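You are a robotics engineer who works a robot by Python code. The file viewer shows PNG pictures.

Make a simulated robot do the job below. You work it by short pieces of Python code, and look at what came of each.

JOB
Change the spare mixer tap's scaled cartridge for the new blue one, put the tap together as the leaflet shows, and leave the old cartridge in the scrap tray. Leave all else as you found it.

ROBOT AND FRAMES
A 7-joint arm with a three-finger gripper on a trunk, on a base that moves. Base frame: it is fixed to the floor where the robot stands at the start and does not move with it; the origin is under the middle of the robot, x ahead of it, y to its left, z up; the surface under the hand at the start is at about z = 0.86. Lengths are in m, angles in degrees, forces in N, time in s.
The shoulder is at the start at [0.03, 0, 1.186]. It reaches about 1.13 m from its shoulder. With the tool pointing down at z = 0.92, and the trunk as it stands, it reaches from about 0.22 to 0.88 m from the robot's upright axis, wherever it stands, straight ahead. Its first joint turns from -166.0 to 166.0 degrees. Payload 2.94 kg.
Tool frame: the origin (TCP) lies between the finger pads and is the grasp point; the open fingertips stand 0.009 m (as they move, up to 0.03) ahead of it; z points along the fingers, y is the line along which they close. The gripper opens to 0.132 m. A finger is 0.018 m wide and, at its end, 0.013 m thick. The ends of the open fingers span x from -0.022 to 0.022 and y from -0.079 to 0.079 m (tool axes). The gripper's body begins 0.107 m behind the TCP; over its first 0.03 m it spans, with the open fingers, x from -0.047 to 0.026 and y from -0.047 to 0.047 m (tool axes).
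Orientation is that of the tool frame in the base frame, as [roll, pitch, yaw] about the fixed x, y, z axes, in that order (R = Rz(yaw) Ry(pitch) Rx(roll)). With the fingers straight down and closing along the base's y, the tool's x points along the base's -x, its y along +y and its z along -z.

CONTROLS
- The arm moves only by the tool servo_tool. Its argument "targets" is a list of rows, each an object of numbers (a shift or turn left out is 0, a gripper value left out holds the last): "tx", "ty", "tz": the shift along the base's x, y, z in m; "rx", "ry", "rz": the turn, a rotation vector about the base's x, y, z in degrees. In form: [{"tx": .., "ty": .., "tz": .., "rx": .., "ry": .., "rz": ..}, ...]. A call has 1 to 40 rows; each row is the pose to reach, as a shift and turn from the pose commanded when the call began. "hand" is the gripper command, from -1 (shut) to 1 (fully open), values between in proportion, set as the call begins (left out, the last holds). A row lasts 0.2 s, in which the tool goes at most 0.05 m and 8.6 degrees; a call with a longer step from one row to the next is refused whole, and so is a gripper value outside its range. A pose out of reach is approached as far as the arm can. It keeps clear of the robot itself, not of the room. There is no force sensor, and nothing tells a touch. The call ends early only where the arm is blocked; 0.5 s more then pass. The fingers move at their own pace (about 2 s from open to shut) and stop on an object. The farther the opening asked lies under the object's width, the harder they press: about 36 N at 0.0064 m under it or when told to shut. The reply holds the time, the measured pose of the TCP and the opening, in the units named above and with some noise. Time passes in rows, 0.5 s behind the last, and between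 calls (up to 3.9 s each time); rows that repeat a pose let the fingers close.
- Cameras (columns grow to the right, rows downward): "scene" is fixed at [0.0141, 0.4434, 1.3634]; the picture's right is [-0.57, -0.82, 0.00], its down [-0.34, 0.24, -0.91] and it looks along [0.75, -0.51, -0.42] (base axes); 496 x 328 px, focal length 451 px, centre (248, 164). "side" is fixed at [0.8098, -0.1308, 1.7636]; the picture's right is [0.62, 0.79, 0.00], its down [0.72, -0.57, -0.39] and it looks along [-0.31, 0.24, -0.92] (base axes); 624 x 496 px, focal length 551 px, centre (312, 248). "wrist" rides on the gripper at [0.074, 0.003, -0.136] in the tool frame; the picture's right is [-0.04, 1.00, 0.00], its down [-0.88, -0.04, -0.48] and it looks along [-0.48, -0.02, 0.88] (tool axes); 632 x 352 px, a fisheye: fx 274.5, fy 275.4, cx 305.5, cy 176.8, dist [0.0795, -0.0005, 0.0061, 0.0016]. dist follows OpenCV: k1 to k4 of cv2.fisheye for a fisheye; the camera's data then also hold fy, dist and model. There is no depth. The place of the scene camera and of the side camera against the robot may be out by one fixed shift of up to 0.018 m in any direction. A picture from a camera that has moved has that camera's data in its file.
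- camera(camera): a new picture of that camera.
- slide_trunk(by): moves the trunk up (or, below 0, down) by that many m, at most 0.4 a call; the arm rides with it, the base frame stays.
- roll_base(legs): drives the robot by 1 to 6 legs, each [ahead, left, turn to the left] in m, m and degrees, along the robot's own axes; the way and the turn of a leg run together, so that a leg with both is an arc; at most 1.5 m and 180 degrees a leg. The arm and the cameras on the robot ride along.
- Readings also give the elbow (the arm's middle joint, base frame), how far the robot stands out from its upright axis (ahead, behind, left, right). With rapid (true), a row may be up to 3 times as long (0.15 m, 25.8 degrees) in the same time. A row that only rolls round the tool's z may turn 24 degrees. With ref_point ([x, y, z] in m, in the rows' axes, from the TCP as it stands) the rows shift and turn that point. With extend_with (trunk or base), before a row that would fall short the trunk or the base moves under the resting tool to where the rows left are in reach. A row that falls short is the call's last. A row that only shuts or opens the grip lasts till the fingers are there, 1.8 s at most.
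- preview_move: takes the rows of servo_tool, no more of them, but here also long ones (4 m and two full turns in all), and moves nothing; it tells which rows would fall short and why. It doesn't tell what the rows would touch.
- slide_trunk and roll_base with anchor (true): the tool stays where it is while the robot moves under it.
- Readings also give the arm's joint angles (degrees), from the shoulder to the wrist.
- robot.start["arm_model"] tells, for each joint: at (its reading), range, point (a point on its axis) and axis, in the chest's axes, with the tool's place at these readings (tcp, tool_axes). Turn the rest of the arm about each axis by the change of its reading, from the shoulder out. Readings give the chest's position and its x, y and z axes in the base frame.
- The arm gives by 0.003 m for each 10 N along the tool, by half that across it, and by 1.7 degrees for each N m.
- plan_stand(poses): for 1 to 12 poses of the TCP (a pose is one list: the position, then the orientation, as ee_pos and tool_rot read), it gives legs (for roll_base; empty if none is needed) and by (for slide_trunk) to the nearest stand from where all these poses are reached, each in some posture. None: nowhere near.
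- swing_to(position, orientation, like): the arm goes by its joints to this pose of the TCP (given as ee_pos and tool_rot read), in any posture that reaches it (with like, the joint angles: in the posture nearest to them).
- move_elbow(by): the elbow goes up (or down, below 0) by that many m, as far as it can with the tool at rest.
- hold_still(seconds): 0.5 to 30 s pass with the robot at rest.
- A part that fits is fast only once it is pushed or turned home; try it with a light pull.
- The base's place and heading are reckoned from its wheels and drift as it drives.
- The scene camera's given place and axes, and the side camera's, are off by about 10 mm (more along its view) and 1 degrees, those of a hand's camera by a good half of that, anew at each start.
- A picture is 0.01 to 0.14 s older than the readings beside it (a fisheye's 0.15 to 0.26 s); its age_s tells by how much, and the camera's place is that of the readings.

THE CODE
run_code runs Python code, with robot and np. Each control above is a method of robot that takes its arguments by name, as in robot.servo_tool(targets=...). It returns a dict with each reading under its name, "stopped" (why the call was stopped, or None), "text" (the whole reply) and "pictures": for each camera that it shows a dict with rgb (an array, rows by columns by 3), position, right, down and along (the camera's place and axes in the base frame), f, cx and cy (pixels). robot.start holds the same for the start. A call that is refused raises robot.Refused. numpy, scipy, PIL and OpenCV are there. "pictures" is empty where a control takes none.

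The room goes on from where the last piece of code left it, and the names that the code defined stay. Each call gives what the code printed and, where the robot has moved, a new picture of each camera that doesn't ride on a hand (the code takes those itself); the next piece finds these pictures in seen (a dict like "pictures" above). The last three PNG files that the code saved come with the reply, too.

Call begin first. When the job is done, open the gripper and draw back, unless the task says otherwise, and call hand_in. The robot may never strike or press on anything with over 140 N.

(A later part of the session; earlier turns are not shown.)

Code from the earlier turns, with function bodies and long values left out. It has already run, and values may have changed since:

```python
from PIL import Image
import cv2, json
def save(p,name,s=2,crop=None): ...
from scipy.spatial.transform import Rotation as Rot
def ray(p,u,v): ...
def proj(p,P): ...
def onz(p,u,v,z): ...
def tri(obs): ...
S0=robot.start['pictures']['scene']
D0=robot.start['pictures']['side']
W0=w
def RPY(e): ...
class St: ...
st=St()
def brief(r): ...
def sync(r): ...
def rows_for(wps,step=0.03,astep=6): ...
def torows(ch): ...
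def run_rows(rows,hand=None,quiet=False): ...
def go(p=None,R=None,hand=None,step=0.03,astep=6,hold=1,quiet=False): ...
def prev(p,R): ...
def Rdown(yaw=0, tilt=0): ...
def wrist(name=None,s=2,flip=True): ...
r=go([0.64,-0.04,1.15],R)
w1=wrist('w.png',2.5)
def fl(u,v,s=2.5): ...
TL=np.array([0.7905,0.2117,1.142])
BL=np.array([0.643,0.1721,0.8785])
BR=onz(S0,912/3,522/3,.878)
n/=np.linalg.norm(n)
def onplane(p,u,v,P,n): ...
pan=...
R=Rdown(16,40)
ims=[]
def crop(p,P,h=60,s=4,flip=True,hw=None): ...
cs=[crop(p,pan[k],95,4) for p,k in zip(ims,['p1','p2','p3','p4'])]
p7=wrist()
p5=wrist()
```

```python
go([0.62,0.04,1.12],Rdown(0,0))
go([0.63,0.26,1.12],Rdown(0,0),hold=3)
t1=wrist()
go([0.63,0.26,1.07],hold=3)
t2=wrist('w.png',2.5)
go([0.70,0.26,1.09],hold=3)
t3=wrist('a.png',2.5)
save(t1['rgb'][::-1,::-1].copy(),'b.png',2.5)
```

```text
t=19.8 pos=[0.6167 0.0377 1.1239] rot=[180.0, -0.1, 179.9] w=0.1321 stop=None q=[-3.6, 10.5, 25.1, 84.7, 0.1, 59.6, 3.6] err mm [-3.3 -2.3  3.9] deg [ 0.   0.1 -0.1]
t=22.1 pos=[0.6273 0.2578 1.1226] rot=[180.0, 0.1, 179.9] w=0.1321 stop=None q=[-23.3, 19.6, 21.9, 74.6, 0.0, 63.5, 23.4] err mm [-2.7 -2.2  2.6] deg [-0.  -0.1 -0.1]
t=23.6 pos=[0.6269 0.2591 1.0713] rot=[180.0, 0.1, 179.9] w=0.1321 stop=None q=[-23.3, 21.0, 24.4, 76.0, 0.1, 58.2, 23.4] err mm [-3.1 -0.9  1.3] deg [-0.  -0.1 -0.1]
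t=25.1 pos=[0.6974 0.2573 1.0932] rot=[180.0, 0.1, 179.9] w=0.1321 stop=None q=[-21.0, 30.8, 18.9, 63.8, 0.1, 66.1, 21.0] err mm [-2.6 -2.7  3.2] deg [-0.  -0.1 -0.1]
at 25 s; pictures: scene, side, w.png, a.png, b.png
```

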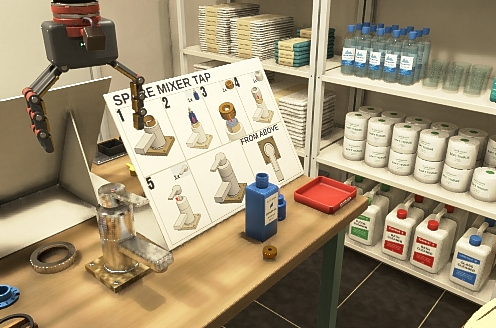

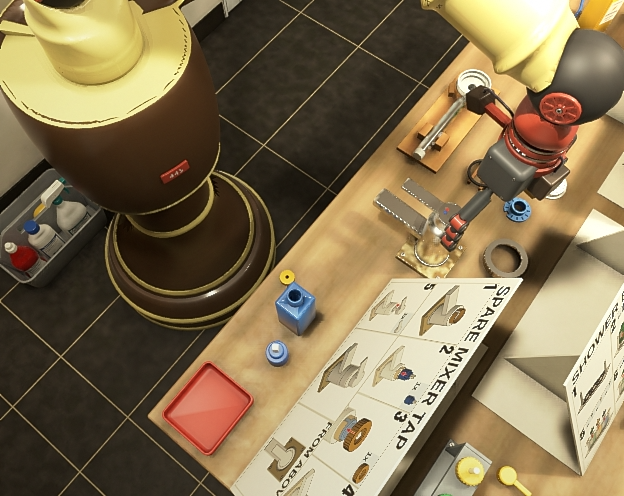

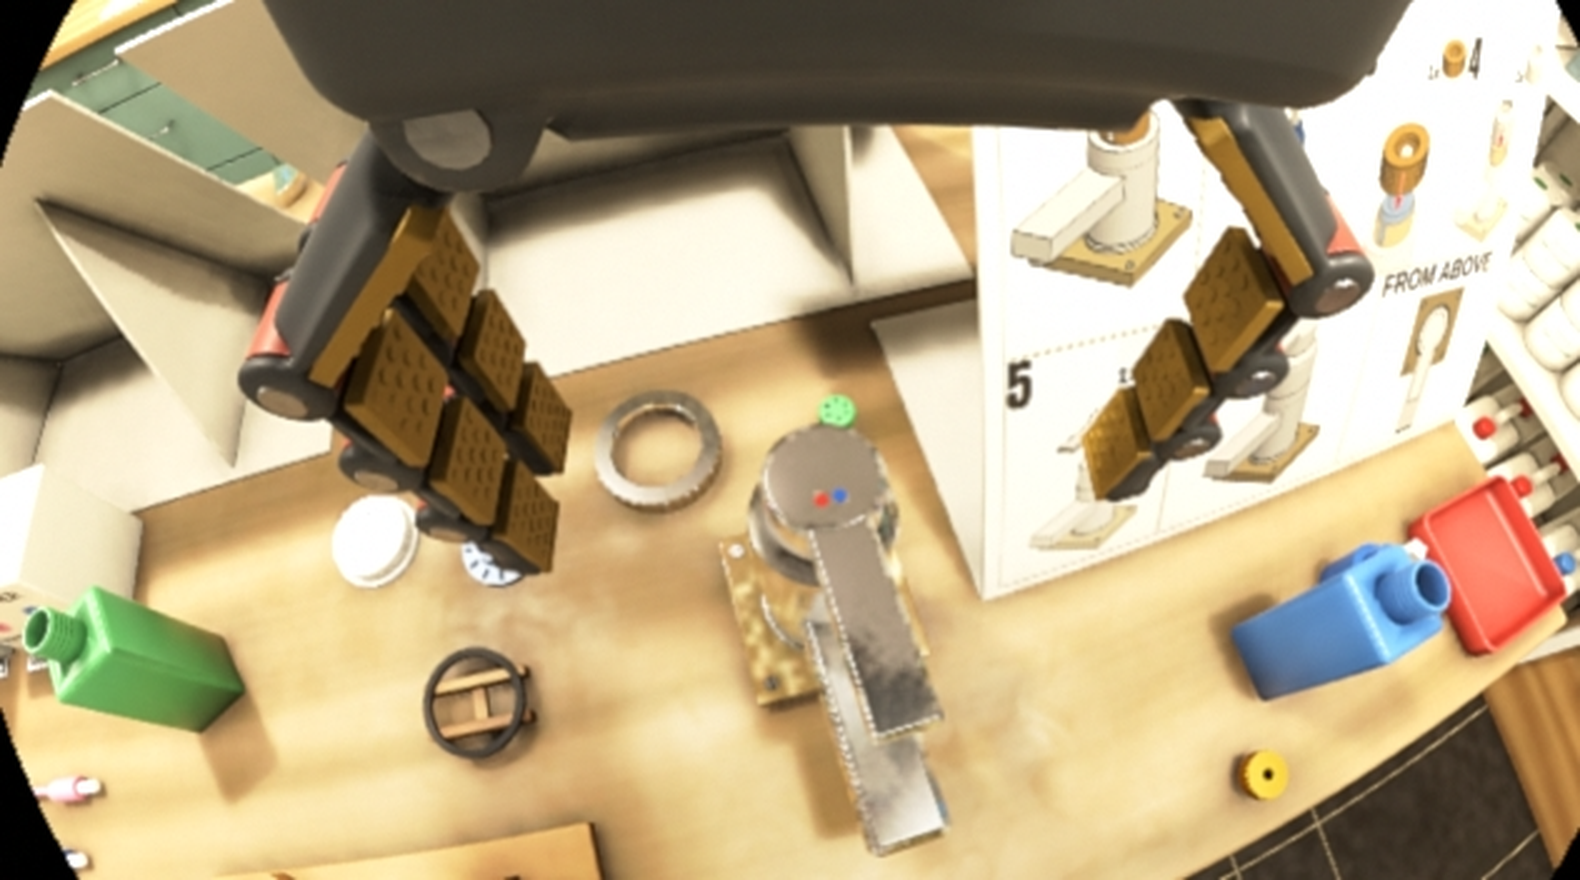

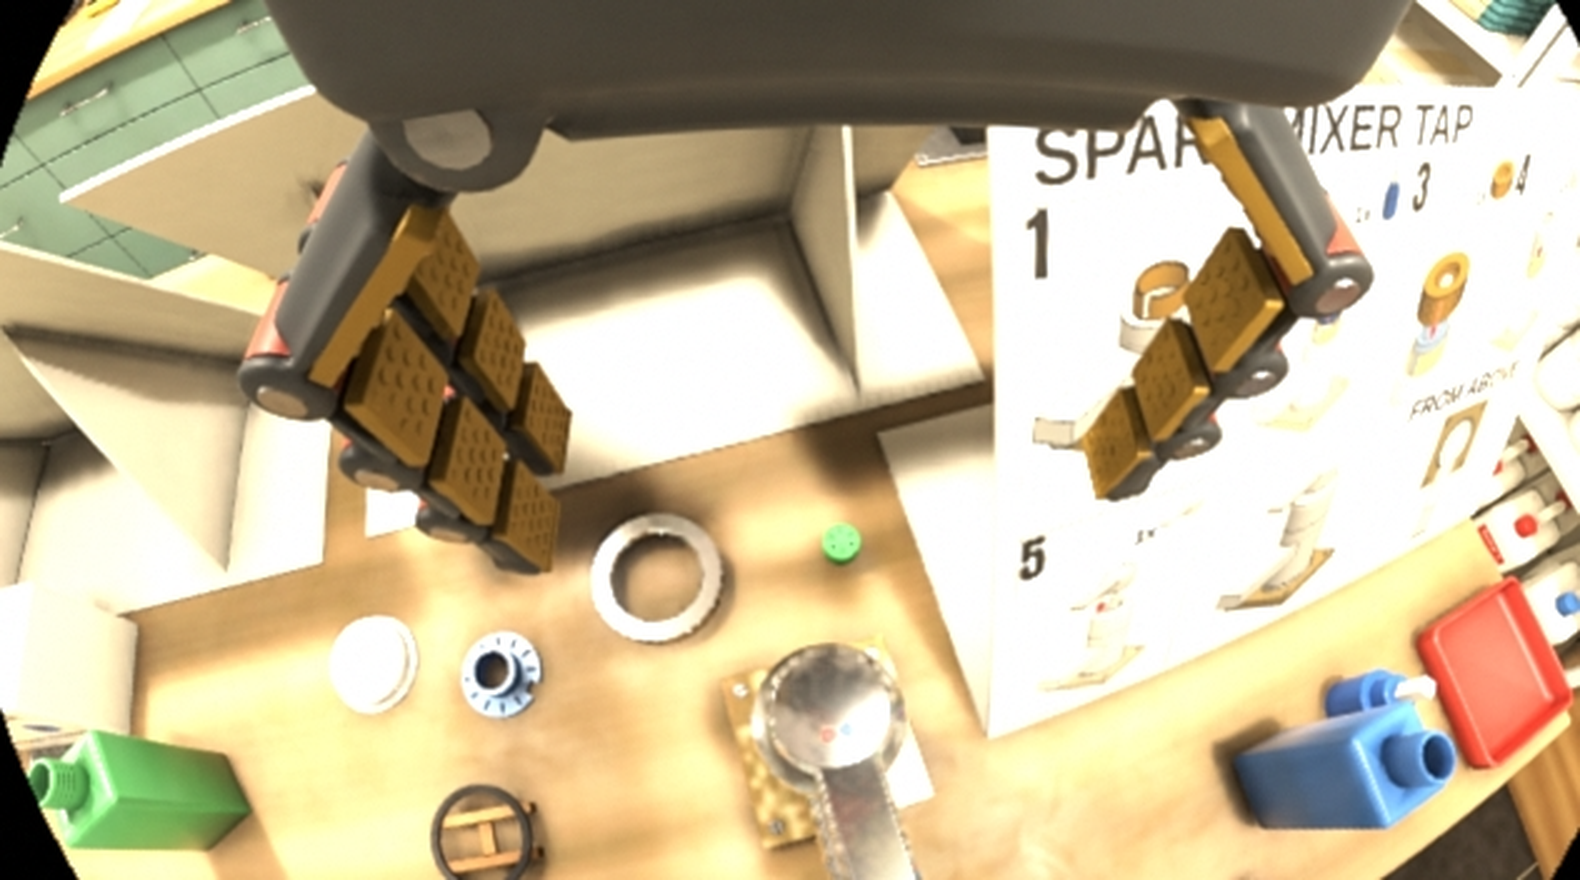

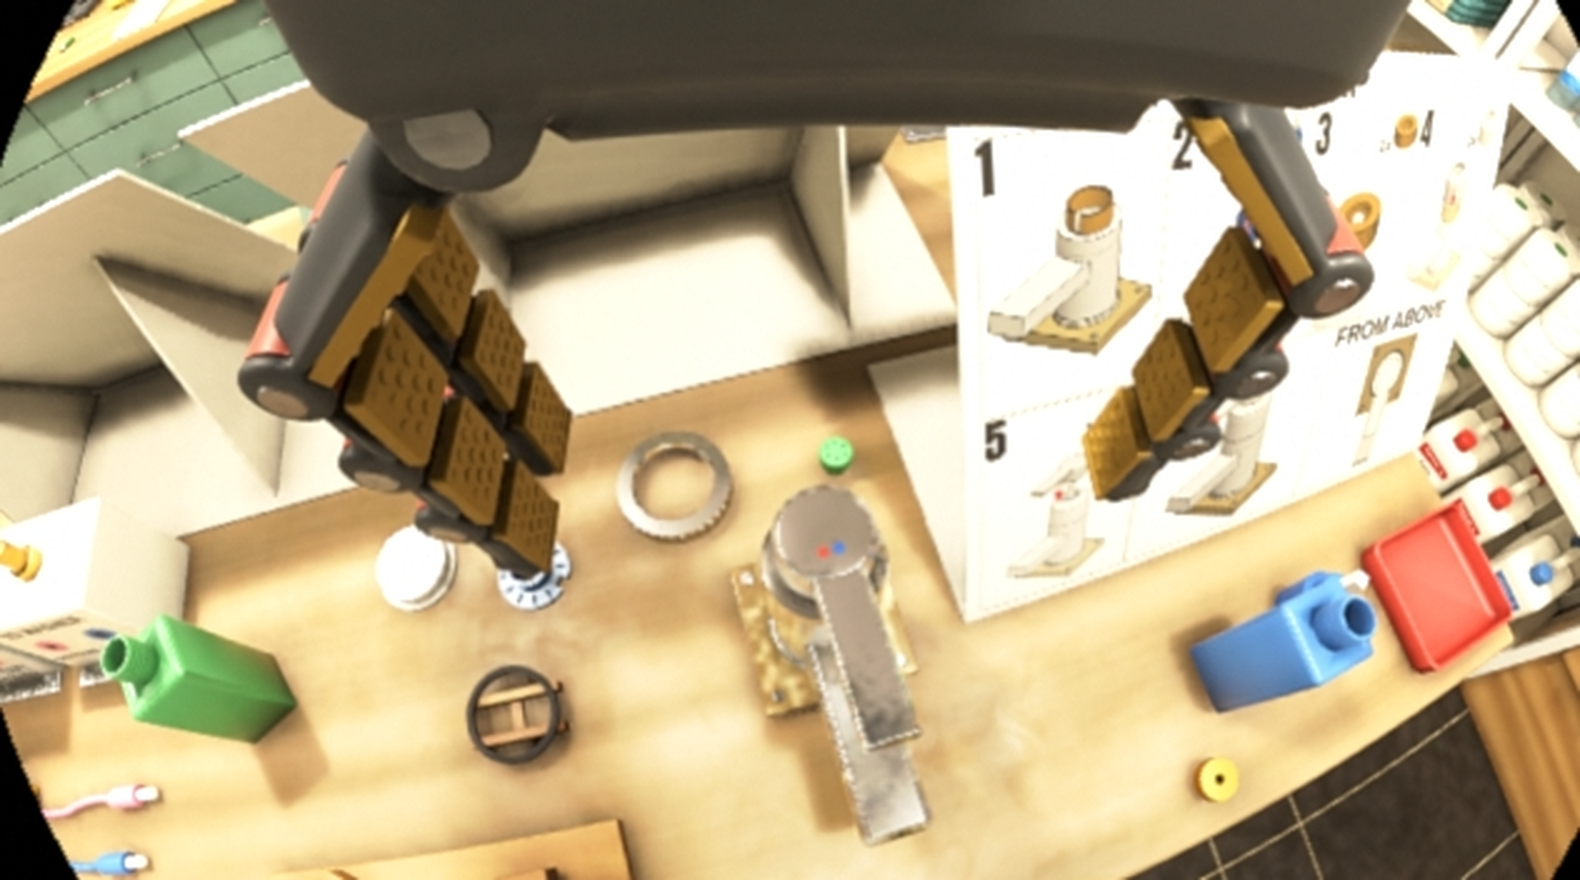

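```python
go([0.63,0.26,1.10],hold=3)
for i in range(4):
    r=robot.camera(camera='wrist'); p=r['pictures']['wrist']; print(r.keys() if i==0 else '',p['position'],p['along'],p['right'])
for i in range(5):
    r=robot.hold_still(seconds=0.5); print(brief(r), r['chest position'],r['robot x, y, heading'])
print(st.p, st.R.as_euler('xyz',degrees=True))
```

```text
t=26.5 pos=[0.6276 0.2593 1.1003] rot=[179.9, 0.2, 179.9] w=0.1321 stop=None q=[-23.4, 20.2, 23.1, 75.2, 0.1, 61.1, 23.5] err mm [-2.4 -0.7  0.3] deg [ 0.1 -0.2 -0.1]
dict_keys(['stopped', 'text', 'taken', 'pictures']) [0.5536 0.2638 1.2356] [ 0.4756 -0.0194 -0.8795] [0.0444 0.999  0.002 ]
 [0.5536 0.2638 1.2356] [ 0.4756 -0.0194 -0.8795] [0.0444 0.999  0.002 ]
 [0.5536 0.2638 1.2356] [ 0.4756 -0.0194 -0.8795] [0.0444 0.999  0.002 ]
 [0.5536 0.2638 1.2356] [ 0.4756 -0.0194 -0.8795] [0.0444 0.999  0.002 ]
t=27.0 pos=[0.6279 0.2594 1.1002] rot=[180.0, 0.1, 179.9] w=0.1321 stop=None q=[-23.4, 20.2, 23.1, 75.2, 0.1, 61.2, 23.5] [0.0063, 0.0033, 1.1889] [0.0007, 0.002, 0.1]
t=27.5 pos=[0.628  0.2594 1.1002] rot=[180.0, 0.1, 179.9] w=0.1321 stop=None q=[-23.4, 20.2, 23.1, 75.2, 0.1, 61.2, 23.5] [0.0063, 0.0033, 1.1889] [0.0007, 0.002, 0.1]
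t=28.0 pos=[0.6279 0.2594 1.1002] rot=[180.0, 0.1, 179.9] w=0.1321 stop=None q=[-23.4, 20.2, 23.1, 75.2, 0.1, 61.2, 23.5] [0.0063, 0.0033, 1.1889] [0.0007, 0.002, 0.1]
t=28.6 pos=[0.6279 0.2594 1.1002] rot=[180.0, 0.1, 179.9] w=0.1321 stop=None q=[-23.4, 20.2, 23.1, 75.2, 0.1, 61.2, 23.5] [0.0063, 0.0033, 1.1889] [0.0007, 0.002, 0.1]
t=29.1 pos=[0.6279 0.2594 1.1002] rot=[180.0, 0.1, 179.9] w=0.1321 stop=None q=[-23.4, 20.2, 23.1, 75.2, 0.1, 61.2, 23.5] [0.0063, 0.0033, 1.1889] [0.0007, 0.002, 0.1]
[0.63 0.26 1.1 ] [-180.    0.  180.]
at 29 s; pictures: scene, side
```

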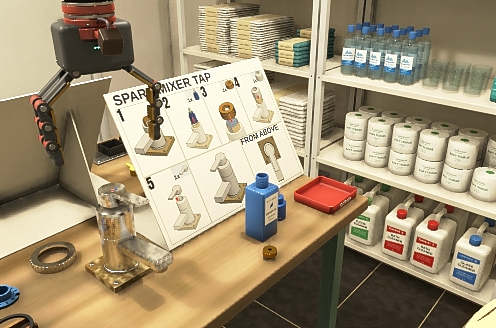

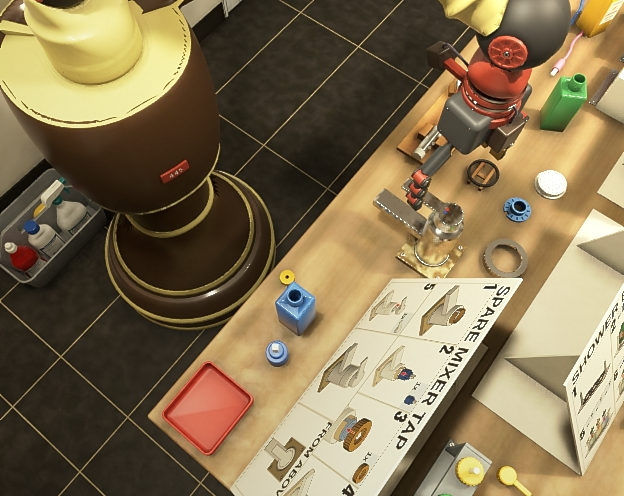

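```python
import pickle
def snap(name=None,s=2.5,wait=0.5):
    r=robot.hold_still(seconds=wait); st.last=r
    p=wrist(name,s); p['ee']=np.array(r['ee_pos']); p['rot']=np.array(r['tool_rot']); p['w']=r['gripper_width']; p['q']=r['joint angles']
    return p
cal=[]
for (x,y,z,yaw,tilt) in [(0.63,0.26,1.07,16,0),(0.63,0.26,1.07,-30,0),(0.63,0.26,1.08,-75,0),(0.63,0.27,1.09,-110,0),(0.60,0.28,1.10,-45,15),(0.57,0.25,1.07,16,20),(0.63,0.26,1.08,60,0),(0.63,0.27,1.08,105,0),(0.63,0.27,1.09,140,0),(0.61,0.24,1.13,70,10),(0.67,0.28,1.07,16,-12),(0.63,0.26,1.07,16,0)]:
    go([x,y,z],Rdown(yaw,tilt),astep=8)
    cal.append(snap())
def sheet(ps,name,cols=3,s=1,flip=True):
    ims=[(p['rgb'][::-1,::-1] if flip else p['rgb']) if isinstance(p,dict) else p for p in ps]
    while len(ims)%cols: ims.append(np.zeros_like(ims[0]))
    save(np.vstack([np.hstack(ims[i:i+cols]) for i in range(0,len(ims),cols)]),name,s)
sheet(cal,'a.png')
```

```text
t=30.0 pos=[0.6265 0.2579 1.0718] rot=[-179.9, -0.1, -164.2] w=0.1321 stop=None q=[-23.3, 21.0, 24.5, 76.0, 0.0, 58.2, 7.5] err mm [-3.5 -2.1  1.8] deg [-0.1  0.1 -0.2]
t=32.1 pos=[0.6272 0.2586 1.0708] rot=[-179.9, -0.1, 149.6] w=0.1321 stop=None q=[-23.3, 21.4, 24.3, 75.6, 0.0, 58.5, 53.7] err mm [-2.8 -1.4  0.8] deg [-0.   0.1 -0.4]
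t=34.5 pos=[0.6288 0.259  1.0825] rot=[-179.9, 0.0, 105.0] w=0.1321 stop=None q=[-23.3, 21.0, 23.9, 75.4, 0.0, 59.5, 98.3] err mm [-1.2 -1.   2.5] deg [-0.   0.1 -0. ]
t=36.3 pos=[0.6294 0.27   1.0927] rot=[179.9, 0.3, 69.9] w=0.1321 stop=None q=[-24.3, 21.5, 23.2, 74.4, -0.3, 60.8, 134.5] err mm [-0.6  0.   2.7] deg [-0.3  0.  -0.1]
t=39.2 pos=[0.598  0.2794 1.1017] rot=[179.7, 15.2, 135.2] w=0.1321 stop=None q=[-32.2, 14.9, 25.3, 82.0, -18.1, 55.2, 87.2] err mm [-2.  -0.6  1.7] deg [ 0.1 -0.3  0.3]
t=42.0 pos=[0.5671 0.248  1.0711] rot=[180.0, 20.3, -164.3] w=0.1321 stop=None q=[-26.3, 2.6, 30.2, 100.6, -7.8, 26.5, 16.8] err mm [-2.9 -2.   1.1] deg [ 0.1 -0.3 -0.3]
t=44.6 pos=[0.6276 0.2588 1.0801] rot=[179.9, 0.1, -120.0] w=0.1321 stop=None q=[-23.3, 22.8, 20.0, 78.4, 0.2, 58.4, -36.8] err mm [-2.4 -1.2  0.1] deg [0.1 0.  0. ]
t=46.9 pos=[0.6281 0.2682 1.0796] rot=[179.9, 0.1, -74.7] w=0.1321 stop=None q=[-24.1, 23.4, 19.9, 77.5, 0.2, 58.9, -81.3] err mm [-1.9 -1.8 -0.4] deg [0.1 0.1 0.3]
t=49.0 pos=[0.6304 0.2675 1.091 ] rot=[180.0, 0.3, -39.7] w=0.1321 stop=None q=[-24.0, 23.1, 19.4, 77.0, 0.2, 60.4, -116.3] err mm [ 0.4 -2.5  1. ] deg [0.2 0.2 0.3]
t=51.9 pos=[0.6091 0.2393 1.1329] rot=[179.9, 10.0, -110.1] w=0.1321 stop=None q=[-18.9, 13.1, 20.9, 85.9, 9.8, 54.0, -56.3] err mm [-0.9 -0.7  2.9] deg [ 0.   0.1 -0.1]
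t=54.7 pos=[0.6691 0.2766 1.0732] rot=[179.9, -12.0, -163.9] w=0.1321 stop=None q=[-22.8, 40.1, 12.5, 60.4, 1.6, 78.4, 6.3] err mm [-0.9 -3.4  3.2] deg [0.1 0.  0.1]
t=56.4 pos=[0.6288 0.2581 1.0736] rot=[180.0, 0.3, -164.1] w=0.1321 stop=None q=[-23.3, 23.0, 20.3, 78.6, 0.1, 57.6, 7.3] err mm [-1.2 -1.9  3.6] deg [ 0.1 -0.3 -0.1]
at 57 s; pictures: scene, side, a.png
```

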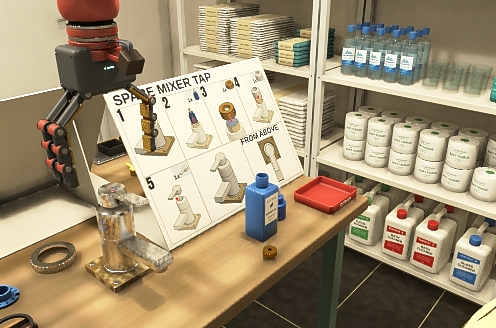

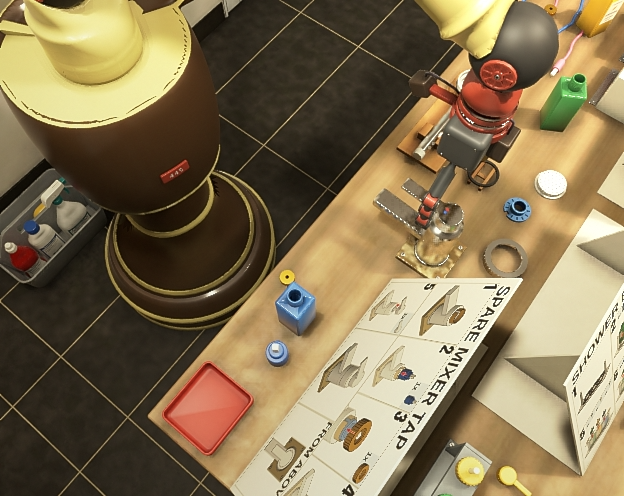

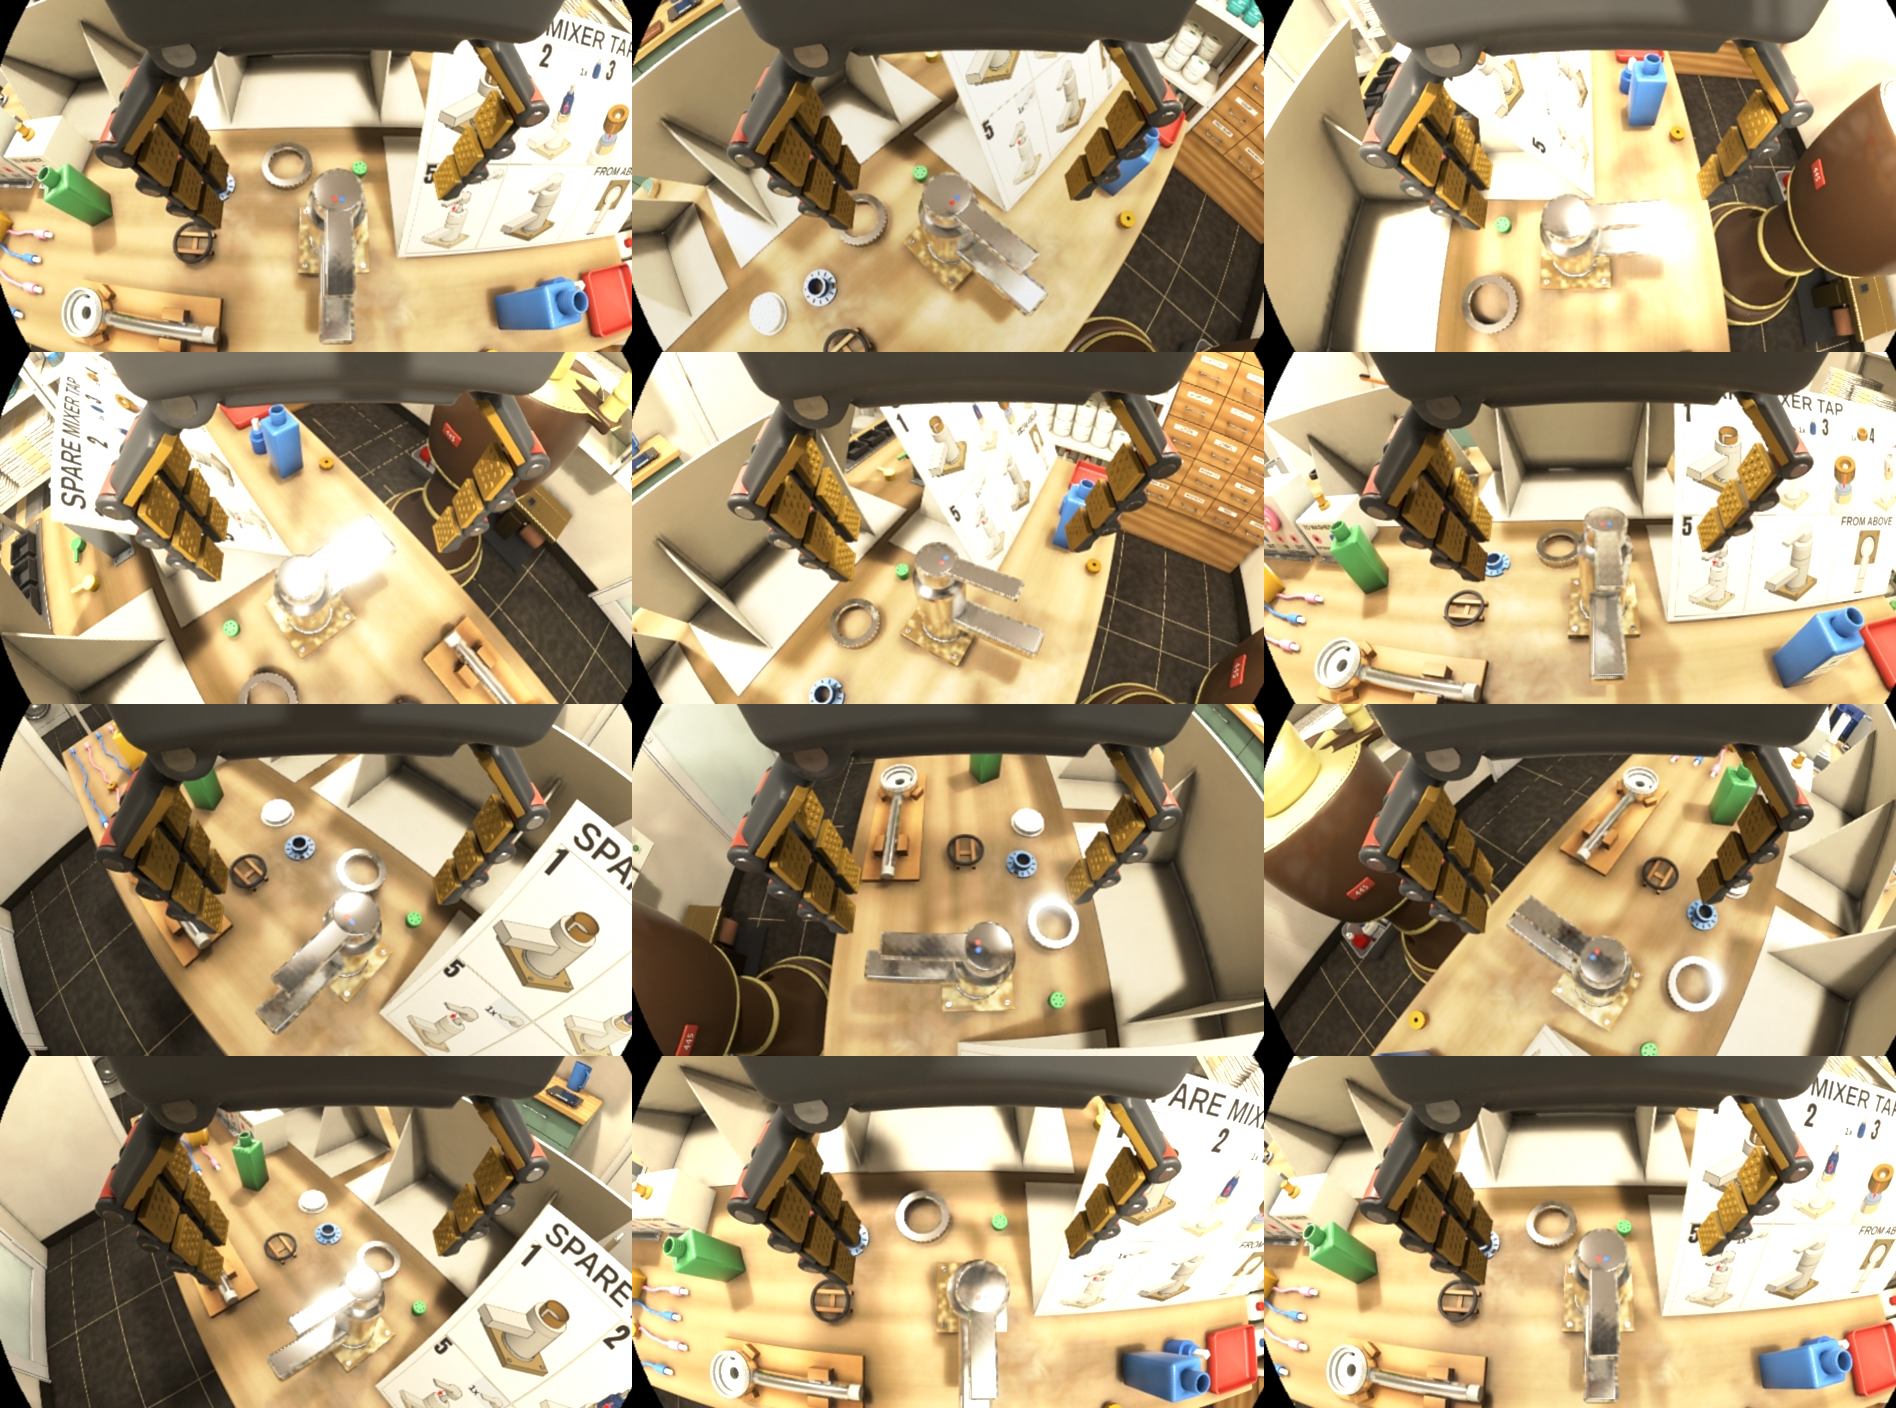

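```python
from scipy.optimize import least_squares
def f1(u,v): return (631-u,351-v)
c=cal
P0={'red':tri([(c[0],*f1(334,200)),(c[7],*f1(978-632,943-704))])[0],
    'blue':tri([(c[0],*f1(342,198)),(c[7],*f1(981-632,950-704))])[0],
    'green':tri([(c[0],*f1(360,168)),(c[7],*f1(1057-632,1000-704))])[0],
    'cap':tri([(c[1],*f1(1127-632,219)),(c[8],*f1(1417-1264,1020-704))])[0]}
print(P0)
def blob(p,P,kind,h=9):
    u,v=proj(p,P); u0,v0=int(round(u)),int(round(v))
    if u0<h or v0<h or u0>631-h or v0>351-h: return None
    a=p['rgb'][v0-h:v0+h+1,u0-h:u0+h+1].astype(float); R,G,B=a[...,0],a[...,1],a[...,2]
    m={'red':R-np.maximum(G,B)-35,'blue':B-R-10,'green':G-np.maximum(R,B)-15}[kind]
    if m.max()<15: return None
    m=np.clip(m,0,m.max()*0.5 if kind=='green' else 999)
    if kind!='green': m=np.clip(m-0.3*m.max(),0,None)
    yy,xx=np.mgrid[-h:h+1,-h:h+1]
    return (u0+(m*xx).sum()/m.sum(),v0+(m*yy).sum()/m.sum())
obs=[]
allv=cal
for i,p in enumerate(allv):
    for k in ['red','blue','green']:
        b=blob(p,P0[k],k,14 if k=='green' else 9)
        if b: obs.append((i,k,b)); print(i,k,np.round(b,1),np.round(np.array(b)-proj(p,P0[k]),1))
```

```text
{'red': array([0.6459, 0.2574, 0.9931]), 'blue': array([0.6491, 0.2514, 0.9939]), 'green': array([0.7633, 0.2398, 0.8547]), 'cap': array([0.5261, 0.0157, 0.8378])}
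0 red [297.  152.7] [-2.7 -0.9]
0 blue [289.3 152.8] [-2.8 -3.1]
0 green [271.9 183. ] [-1.  -1.8]
1 red [311.6 148.7] [-3.7 -2.6]
1 blue [306.3 153.9] [-5.1 -4.2]
1 green [343.1 178.4] [-0.9 -3.8]
2 green [392.4 126.4] [-3.9 -5.1]
3 green [400.3  75.1] [-5.3 -3.7]
4 red [321.5 140.7] [-3.1  3.6]
4 blue [318.2 145.3] [-4.6  2.3]
4 green [361.1 132.7] [-1.5 -1.5]
5 red [292.6 179. ] [-2.   7.6]
5 blue [286.1 179.2] [-1.8  5.9]
6 red [285. 138.] [-0.8  2.2]
6 blue [279.3 133.5] [0.5 0.9]
6 green [217.4 136.4] [-0.2  1.2]
7 red [285.5 113.1] [-2.   4.1]
7 blue [285.1 105.4] [0.3 3.8]
7 green [206.   55.2] [-1.9  2.6]
8 red [298.5 104.3] [-3.   4.3]
8 blue [302.7  98.2] [-1.2  5.5]
9 green [212.3  99.7] [-0.4  2.3]
10 green [263.8 185.4] [-1.  -4.8]
11 red [296.6 148.8] [-2.  0.]
11 blue [288.9 149. ] [-2.1 -2.2]
11 green [271.3 180.1] [-0.4 -1.6]
at 57 s; pictures: none, as the robot has not moved
```

```python
def camR(p): 
    M=np.stack([p['right'],p['down'],p['along']],1); U,_,Vt=np.linalg.svd(M); return U@Vt
def corr(p,x):
    q=dict(p); M=camR(p); q['position']=np.array(p['position'])+M@x[:3]; M=M@Rot.from_rotvec(x[3:6]).as_matrix()
    q['right'],q['down'],q['along']=M[:,0],M[:,1],M[:,2]; return q
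names=['red','blue','green']
def res(x):
    cs=[corr(p,x) for p in allv]
    return np.concatenate([proj(cs[i],x[6+3*names.index(k):9+3*names.index(k)])-b for i,k,b in obs]+[x[:3]/0.02,x[3:6]/0.04])
s=least_squares(res,np.concatenate([np.zeros(6)]+[P0[k] for k in names]),loss='soft_l1')
print(s.x[:3]*1000,np.degrees(s.x[3:6]),s.x[6:].reshape(-1,3),np.sqrt(np.mean(s.fun**2)))
X1=s.x[:6].copy()
# SIFT
sift=cv2.SIFT_create(contrastThreshold=0.02)
views=cal+[t1,t2,t3,W0,p5,p7]
stack=np.stack([p['rgb'] for p in cal]).astype(float)
mask=np.ones((352,632),np.uint8)*255
def poly(pts): cv2.fillPoly(mask,[np.array([f1(u/2.5,v/2.5) for u,v in pts],np.int32)],0)
poly([(240,0),(1430,0),(1350,130),(1390,300),(1230,470),(1100,520),(1060,430),(1180,220),(1160,150),(570,160),(490,220),(590,410),(570,590),(400,560),(220,400),(330,140)])
mask[:, :25]=0; mask[:,-25:]=0
feats=[]
for p in views:
    g=cv2.resize(cv2.cvtColor(p['rgb'],cv2.COLOR_RGB2GRAY),None,fx=2,fy=2,interpolation=cv2.INTER_CUBIC)
    k,d=sift.detectAndCompute(g,cv2.resize(mask,None,fx=2,fy=2,interpolation=cv2.INTER_NEAREST))
    feats.append((np.array([(np.array(a.pt)-0.25+0.5)/2-0.5 for a in k]),d))
def rays_cam(p,uv):
    q=dict(p,right=[1,0,0],down=[0,1,0],along=[0,0,1]); return np.array([ray(q,*a)[1] for a in uv])
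rc=[rays_cam(p,f[0]) for p,f in zip(views,feats)]
bf=cv2.BFMatcher(); pairs=[]
cs=[corr(p,X1) for p in views]
for i in range(len(views)):
    for j in range(i+1,len(views)):
        b=cs[j]['position']-cs[i]['position']
        if np.linalg.norm(b)<0.03: continue
        ms=[m for m,n_ in bf.knnMatch(feats[i][1],feats[j][1],k=2) if m.distance<0.7*n_.distance]
        if not ms: continue
        a=rc[i][[m.queryIdx for m in ms]];c_=rc[j][[m.trainIdx for m in ms]]
        da=a@camR(cs[i]).T;db=c_@camR(cs[j]).T
        nn=np.cross(b,da);nn/=np.linalg.norm(nn,axis=1)[:,None]; e=(nn*db).sum(1)*275
        ok=abs(e)<4
        if ok.sum()>3: pairs.append((i,j,a[ok],c_[ok]))
print(len(pairs),sum(len(p[2]) for p in pairs))
def res2(x):
    cs=[corr(p,x) for p in views]; Ms=[camR(c_) for c_ in cs]; out=[res(x)*2]
    for i,j,a,c_ in pairs:
        b=cs[j]['position']-cs[i]['position'];da=a@Ms[i].T;db=c_@Ms[j].T
        n1=np.cross(b,da);n2=np.cross(b,db)
        out.append((n1*db).sum(1)/np.sqrt((n1**2).sum(1)+(n2**2).sum(1))*275)
    return np.concatenate(out)
s2=least_squares(res2,s.x,loss='soft_l1',f_scale=0.5)
print(s2.x[:3]*1000,np.degrees(s2.x[3:6]),s2.x[6:].reshape(-1,3),np.median(abs(s2.fun)))
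print(res(s2.x)[:-6].reshape(-1,2).round(1).tolist())
```

```text
[ 1.2324  5.2115 -6.1597] [-0.4144  0.7159 -0.5377] [[0.6426 0.2595 1.0146]
 [0.6441 0.2536 1.0148]
 [0.7566 0.2465 0.8759]] 0.49211501765363236
130 4548
[ 3.2887  6.5236 -4.4974] [-0.1647  0.2318 -0.1341] [[0.642  0.2596 1.016 ]
 [0.6435 0.2538 1.016 ]
 [0.7559 0.2454 0.8762]] 0.3409820337262079
[[0.9, 0.1], [0.9, 0.1], [1.1, 0.2], [-1.0, 0.2], [-1.1, 0.2], [-0.2, 0.2], [0.5, 0.4], [-0.1, -0.1], [-1.3, -0.1], [-1.3, -0.1], [-0.2, 0.2], [0.5, 0.6], [0.4, 0.5], [-0.2, -0.6], [-0.0, -0.9], [0.1, -0.6], [-0.3, -0.5], [-0.3, -0.4], [-0.3, -0.3], [-1.2, 0.1], [-1.3, 0.0], [0.6, -0.1], [0.7, 0.1], [0.2, -1.0], [0.2, -1.1], [0.5, -0.1]]
at 57 s; pictures: none, as the robot has not moved
```

```python
def pert(q,e):
    q=dict(q); M=Rot.from_rotvec(e[3:]).as_matrix()@camR(q); q['position']=q['position']+e[:3]
    q['right'],q['down'],q['along']=M[:,0],M[:,1],M[:,2]; return q
NV=len(views)
def res3(x):
    E=x[15:].reshape(-1,6)
    cs=[pert(corr(p,x),e) for p,e in zip(views,E)]; Ms=[np.stack([c_['right'],c_['down'],c_['along']],1) for c_ in cs]
    out=[2*(proj(cs[i],x[6+3*names.index(k):9+3*names.index(k)])-b) for i,k,b in obs]
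    for i,j,a,c_ in pairs:
        b=cs[j]['position']-cs[i]['position'];da=a@Ms[i].T;db=c_@Ms[j].T
        n1=np.cross(b,da);n2=np.cross(b,db)
        e=(n1*db).sum(1)/np.sqrt((n1**2).sum(1)+(n2**2).sum(1))*275
        out.append(np.sign(e)*np.sqrt(0.25*np.log1p(e**2/0.25)))
    out+= [(E[:,:3]/0.0008*0.6).ravel(),(E[:,3:]/0.002*0.6).ravel()]
    return np.concatenate(out)
s3=least_squares(res3,np.concatenate([s2.x,np.zeros(6*NV)]),x_scale=0.001,max_nfev=15)
print(s3.x[:3]*1000,np.degrees(s3.x[3:6]),s3.x[6:15].reshape(-1,3),np.median(abs(s3.fun)))
E=s3.x[15:].reshape(-1,6); print(np.hstack([E[:,:3]*1000,np.degrees(E[:,3:])]).round(2))
XC=s3.x[:6].copy()
CV=[pert(corr(p,XC),e) for p,e in zip(views,E)]
def snap(name=None,s=2.5,wait=0.5):
    r=robot.hold_still(seconds=wait); st.last=r
    p=corr(wrist(name,s),XC); p['ee']=np.array(r['ee_pos']); p['rot']=np.array(r['tool_rot']); p['w']=r['gripper_width']; p['q']=r['joint angles']
    return p
```

```text
[ 3.0882  7.5564 -5.8239] [-0.0642  0.2193 -0.085 ] [[0.6425 0.2598 1.017 ]
 [0.644  0.2539 1.0171]
 [0.7565 0.2451 0.876 ]] 0.17132143063907318
[[ 0.43  0.78 -0.56  0.08 -0.02  0.04]
 [ 0.29 -0.12  0.21 -0.04  0.03  0.02]
 [ 0.32  0.01  0.52  0.02 -0.05 -0.04]
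 [ 0.33 -0.45 -0.61  0.07  0.06 -0.04]
 [-0.09 -1.02 -0.55  0.02 -0.07  0.08]
 [-0.39  0.53  1.3   0.03 -0.04  0.04]
 [ 0.31 -0.15 -0.24 -0.02  0.12 -0.11]
 [ 0.49  0.06 -0.31 -0.05 -0.02  0.06]
 [ 0.96  0.6   0.31  0.02 -0.01  0.05]
 [-0.89  0.14  0.35  0.03  0.    0.  ]
 [ 0.26  0.91  0.15 -0.    0.05 -0.02]
 [-0.69  0.1   0.42  0.09  0.01 -0.04]
 [ 0.03  0.63 -0.65 -0.14  0.    0.04]
 [-0.46 -0.3  -0.45 -0.03 -0.09  0.06]
 [-1.06 -1.28  1.04  0.01 -0.01 -0.06]
 [ 0.3  -0.56 -0.45 -0.06 -0.03  0.04]
 [ 0.01 -0.1  -0.46 -0.06  0.03 -0.09]
 [-0.14  0.23 -0.   -0.02  0.   -0.03]]
at 57 s; pictures: none, as the robot has not moved
```

```python
from PIL import ImageDraw
def rect(p,c,z,half=0.04,n=480,grid=0.01,circles=()):
    # top view: up = +x, left = +y
    t=np.linspace(half,-half,n); X,Y=np.meshgrid(c[0]+t,c[1]+t,indexing='ij')
    uv=proj(p,np.stack([X,Y,np.full_like(X,z)],-1)).astype(np.float32)
    im=cv2.remap(p['rgb'],uv[...,0],uv[...,1],cv2.INTER_CUBIC)
    k=(n-1)/(2*half)
    if grid:
        for g in np.arange(-np.floor(half/grid),np.floor(half/grid)+1):
            for h in np.arange(-np.floor(half/grid),np.floor(half/grid)+1):
                cv2.circle(im,(int((half-g*grid)*k*16),int((half-h*grid)*k*16)),16*(3 if g==h==0 else 1),(255,0,255),-1,cv2.LINE_AA,4)
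    for r_ in circles: cv2.circle(im,(int(half*k*16),int(half*k*16)),int(r_*k*16),(0,255,0),1,cv2.LINE_AA,4)
    return im
def circ(c,r,z,n=72):
    a=np.linspace(0,2*np.pi,n+1); return np.stack([c[0]+r*np.cos(a),c[1]+r*np.sin(a),np.full_like(a,z)],1)
def over(p,P,curves=(),h=50,s=6,hw=None,flip=None,col=(0,255,0),dots=True):
    if flip is None: flip=p.get('model')=='fisheye'
    u,v=proj(p,P); hw=hw or h; u0,v0=int(u-hw),int(v-h)
    im=np.array(Image.fromarray(p['rgb']).crop((u0,v0,u0+2*hw,v0+2*h)).resize((int(2*hw*s),int(2*h*s)),Image.BICUBIC))
    for cv in curves:
        q=(proj(p,cv)-[u0,v0]+0.5)*s-0.5
        if dots:
            for a in q: cv2.circle(im,(int(a[0]*16),int(a[1]*16)),16,col,-1,cv2.LINE_AA,4)
        else: cv2.polylines(im,[(q*16).astype(np.int32)],False,col,1,cv2.LINE_AA,4)
    return im[::-1,::-1].copy() if flip else im
C=np.array([0.650,0.259])
sheet([rect(CV[i],C,1.017,circles=[0.02]) for i in [0,1,4,6,7,8]],'a.png')
sheet([over(CV[i],[*C,0.97],[],70,4.4) for i in [1,4,5,6,8,9]],'b.png')
```

```text
at 57 s; pictures: a.png, b.png
```

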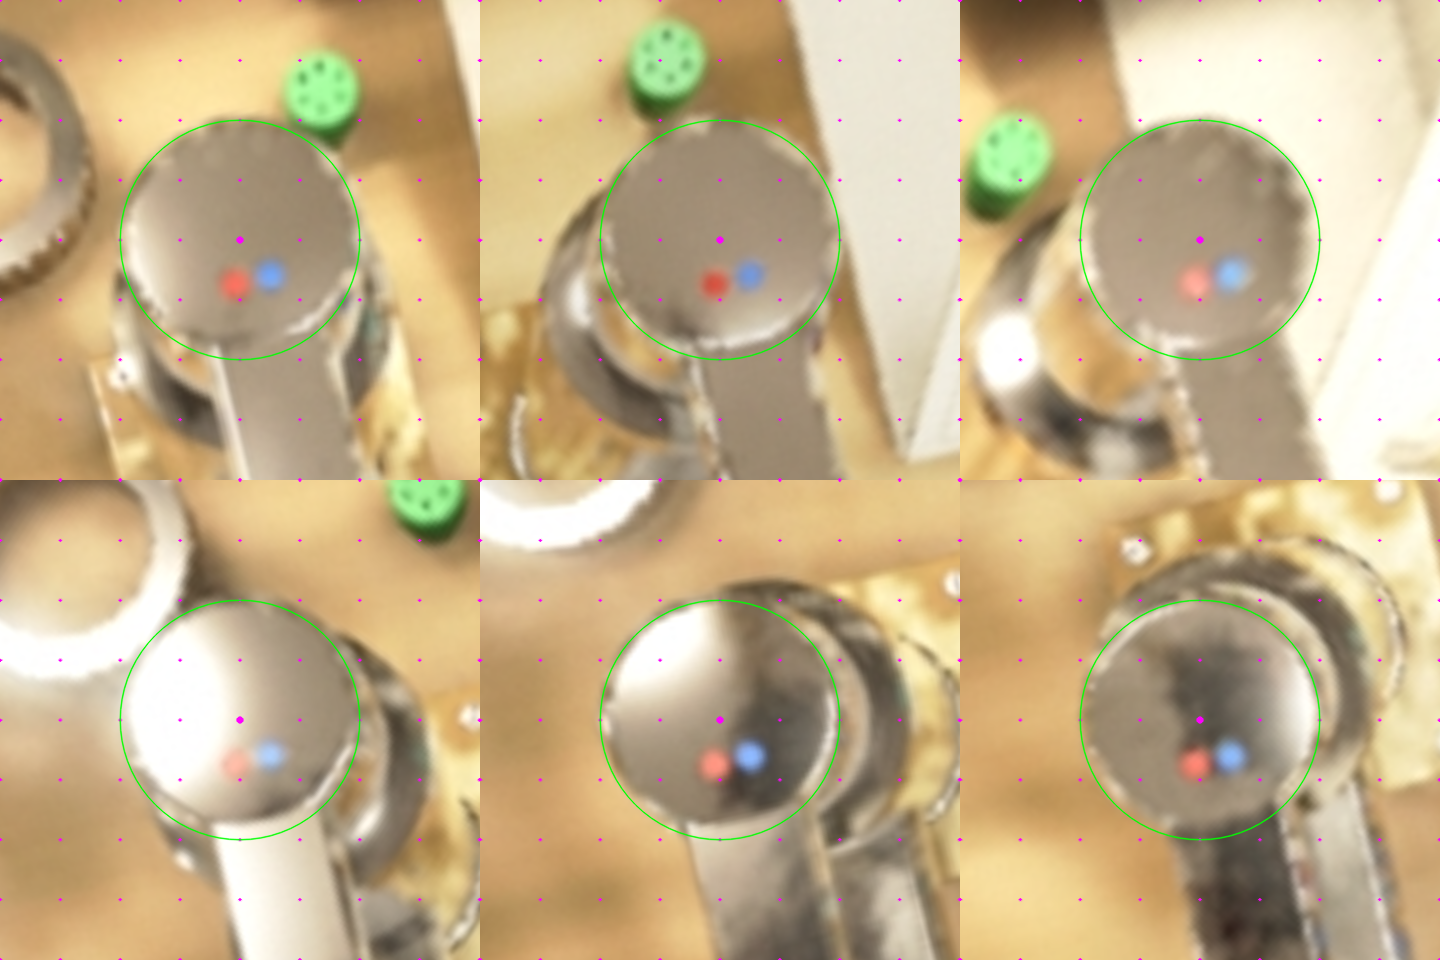

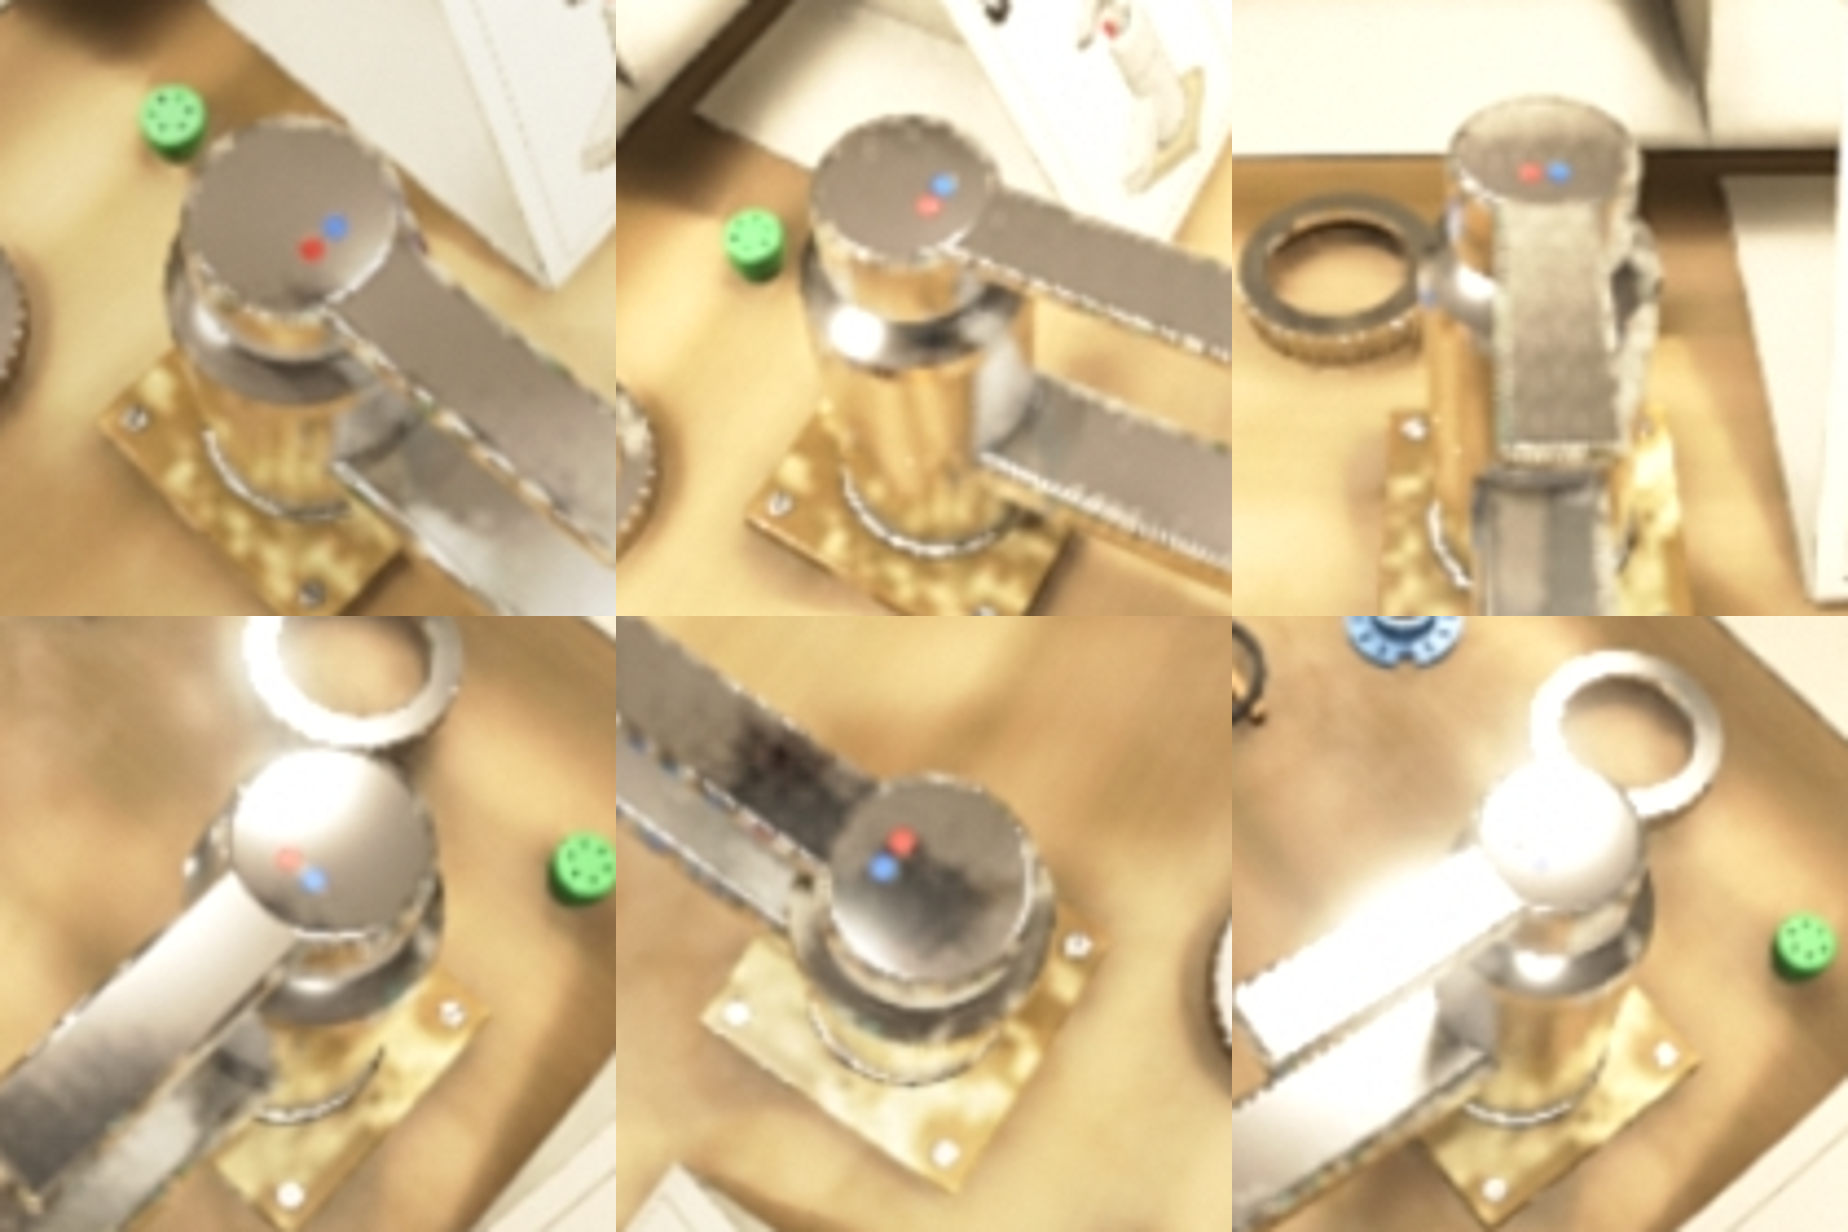

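```python
C=np.array([0.6508,0.2590])
def unover(p,P,u,v,h,s,hw=None):
    flip=p.get('model')=='fisheye'; hw=hw or h
    a,b=proj(p,P); u0,v0=int(a-hw),int(b-h); W,H=int(2*hw*s),int(2*h*s)
    u%=W; v%=H
    if flip: u=W-1-u; v=H-1-v
    return (p,(u+.5)/s-.5+u0,(v+.5)/s-.5+v0)
Pq=[0.650,0.259,0.97]
U=lambda i,u,v: unover(CV[i],Pq,u,v,70,4.4)
sA=tri([U(1,135,418),U(4,780,503),U(5,1414,429),U(8,1077,944)])
sB=tri([U(6,451,1013),U(8,944,1153),U(9,1665,1053)])
sC=tri([U(6,290,1194),U(8,736,1013),U(9,1494,1189)])
print(sA,sB,sC,(sA[0]+sC[0])/2)
d=sB[0]-sC[0];print(np.degrees(np.arctan2(d[1],d[0])));d=sA[0]-sB[0];print(np.degrees(np.arctan2(d[1],d[0]))-90)
print('plate corner',tri([U(6,490,1010),U(8,955,1192),U(9,1697,1058)]))
sheet([rect(CV[i],C-[0.04,0.01],1.012,0.08,600,0.01) for i in [0,1,7]]+[rect(CV[i],C-[0.04,0.01],0.935,0.08,600,0.01) for i in [1,4,8]],'a.png')
sheet([over(S0,[*C,0.95],[],60,8),over(D0,[*C,0.95],[],60,8)],'b.png',2)
```

```text
(array([0.6774, 0.3025, 0.8725]), [0.0001, 0.0003, 0.0002, 0.0003]) (array([0.6944, 0.2326, 0.8723]), [0.0003, 0.0003, 0.0003]) (array([0.6246, 0.215 , 0.8724]), [0.0003, 0.0004, 0.0002]) [0.651  0.2587 0.8725]
14.149485447414019
13.675783076160783
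plate corner (array([0.7049, 0.2271, 0.8698]), [0.0005, 0.0001, 0.0005])
at 57 s; pictures: a.png, b.png
```

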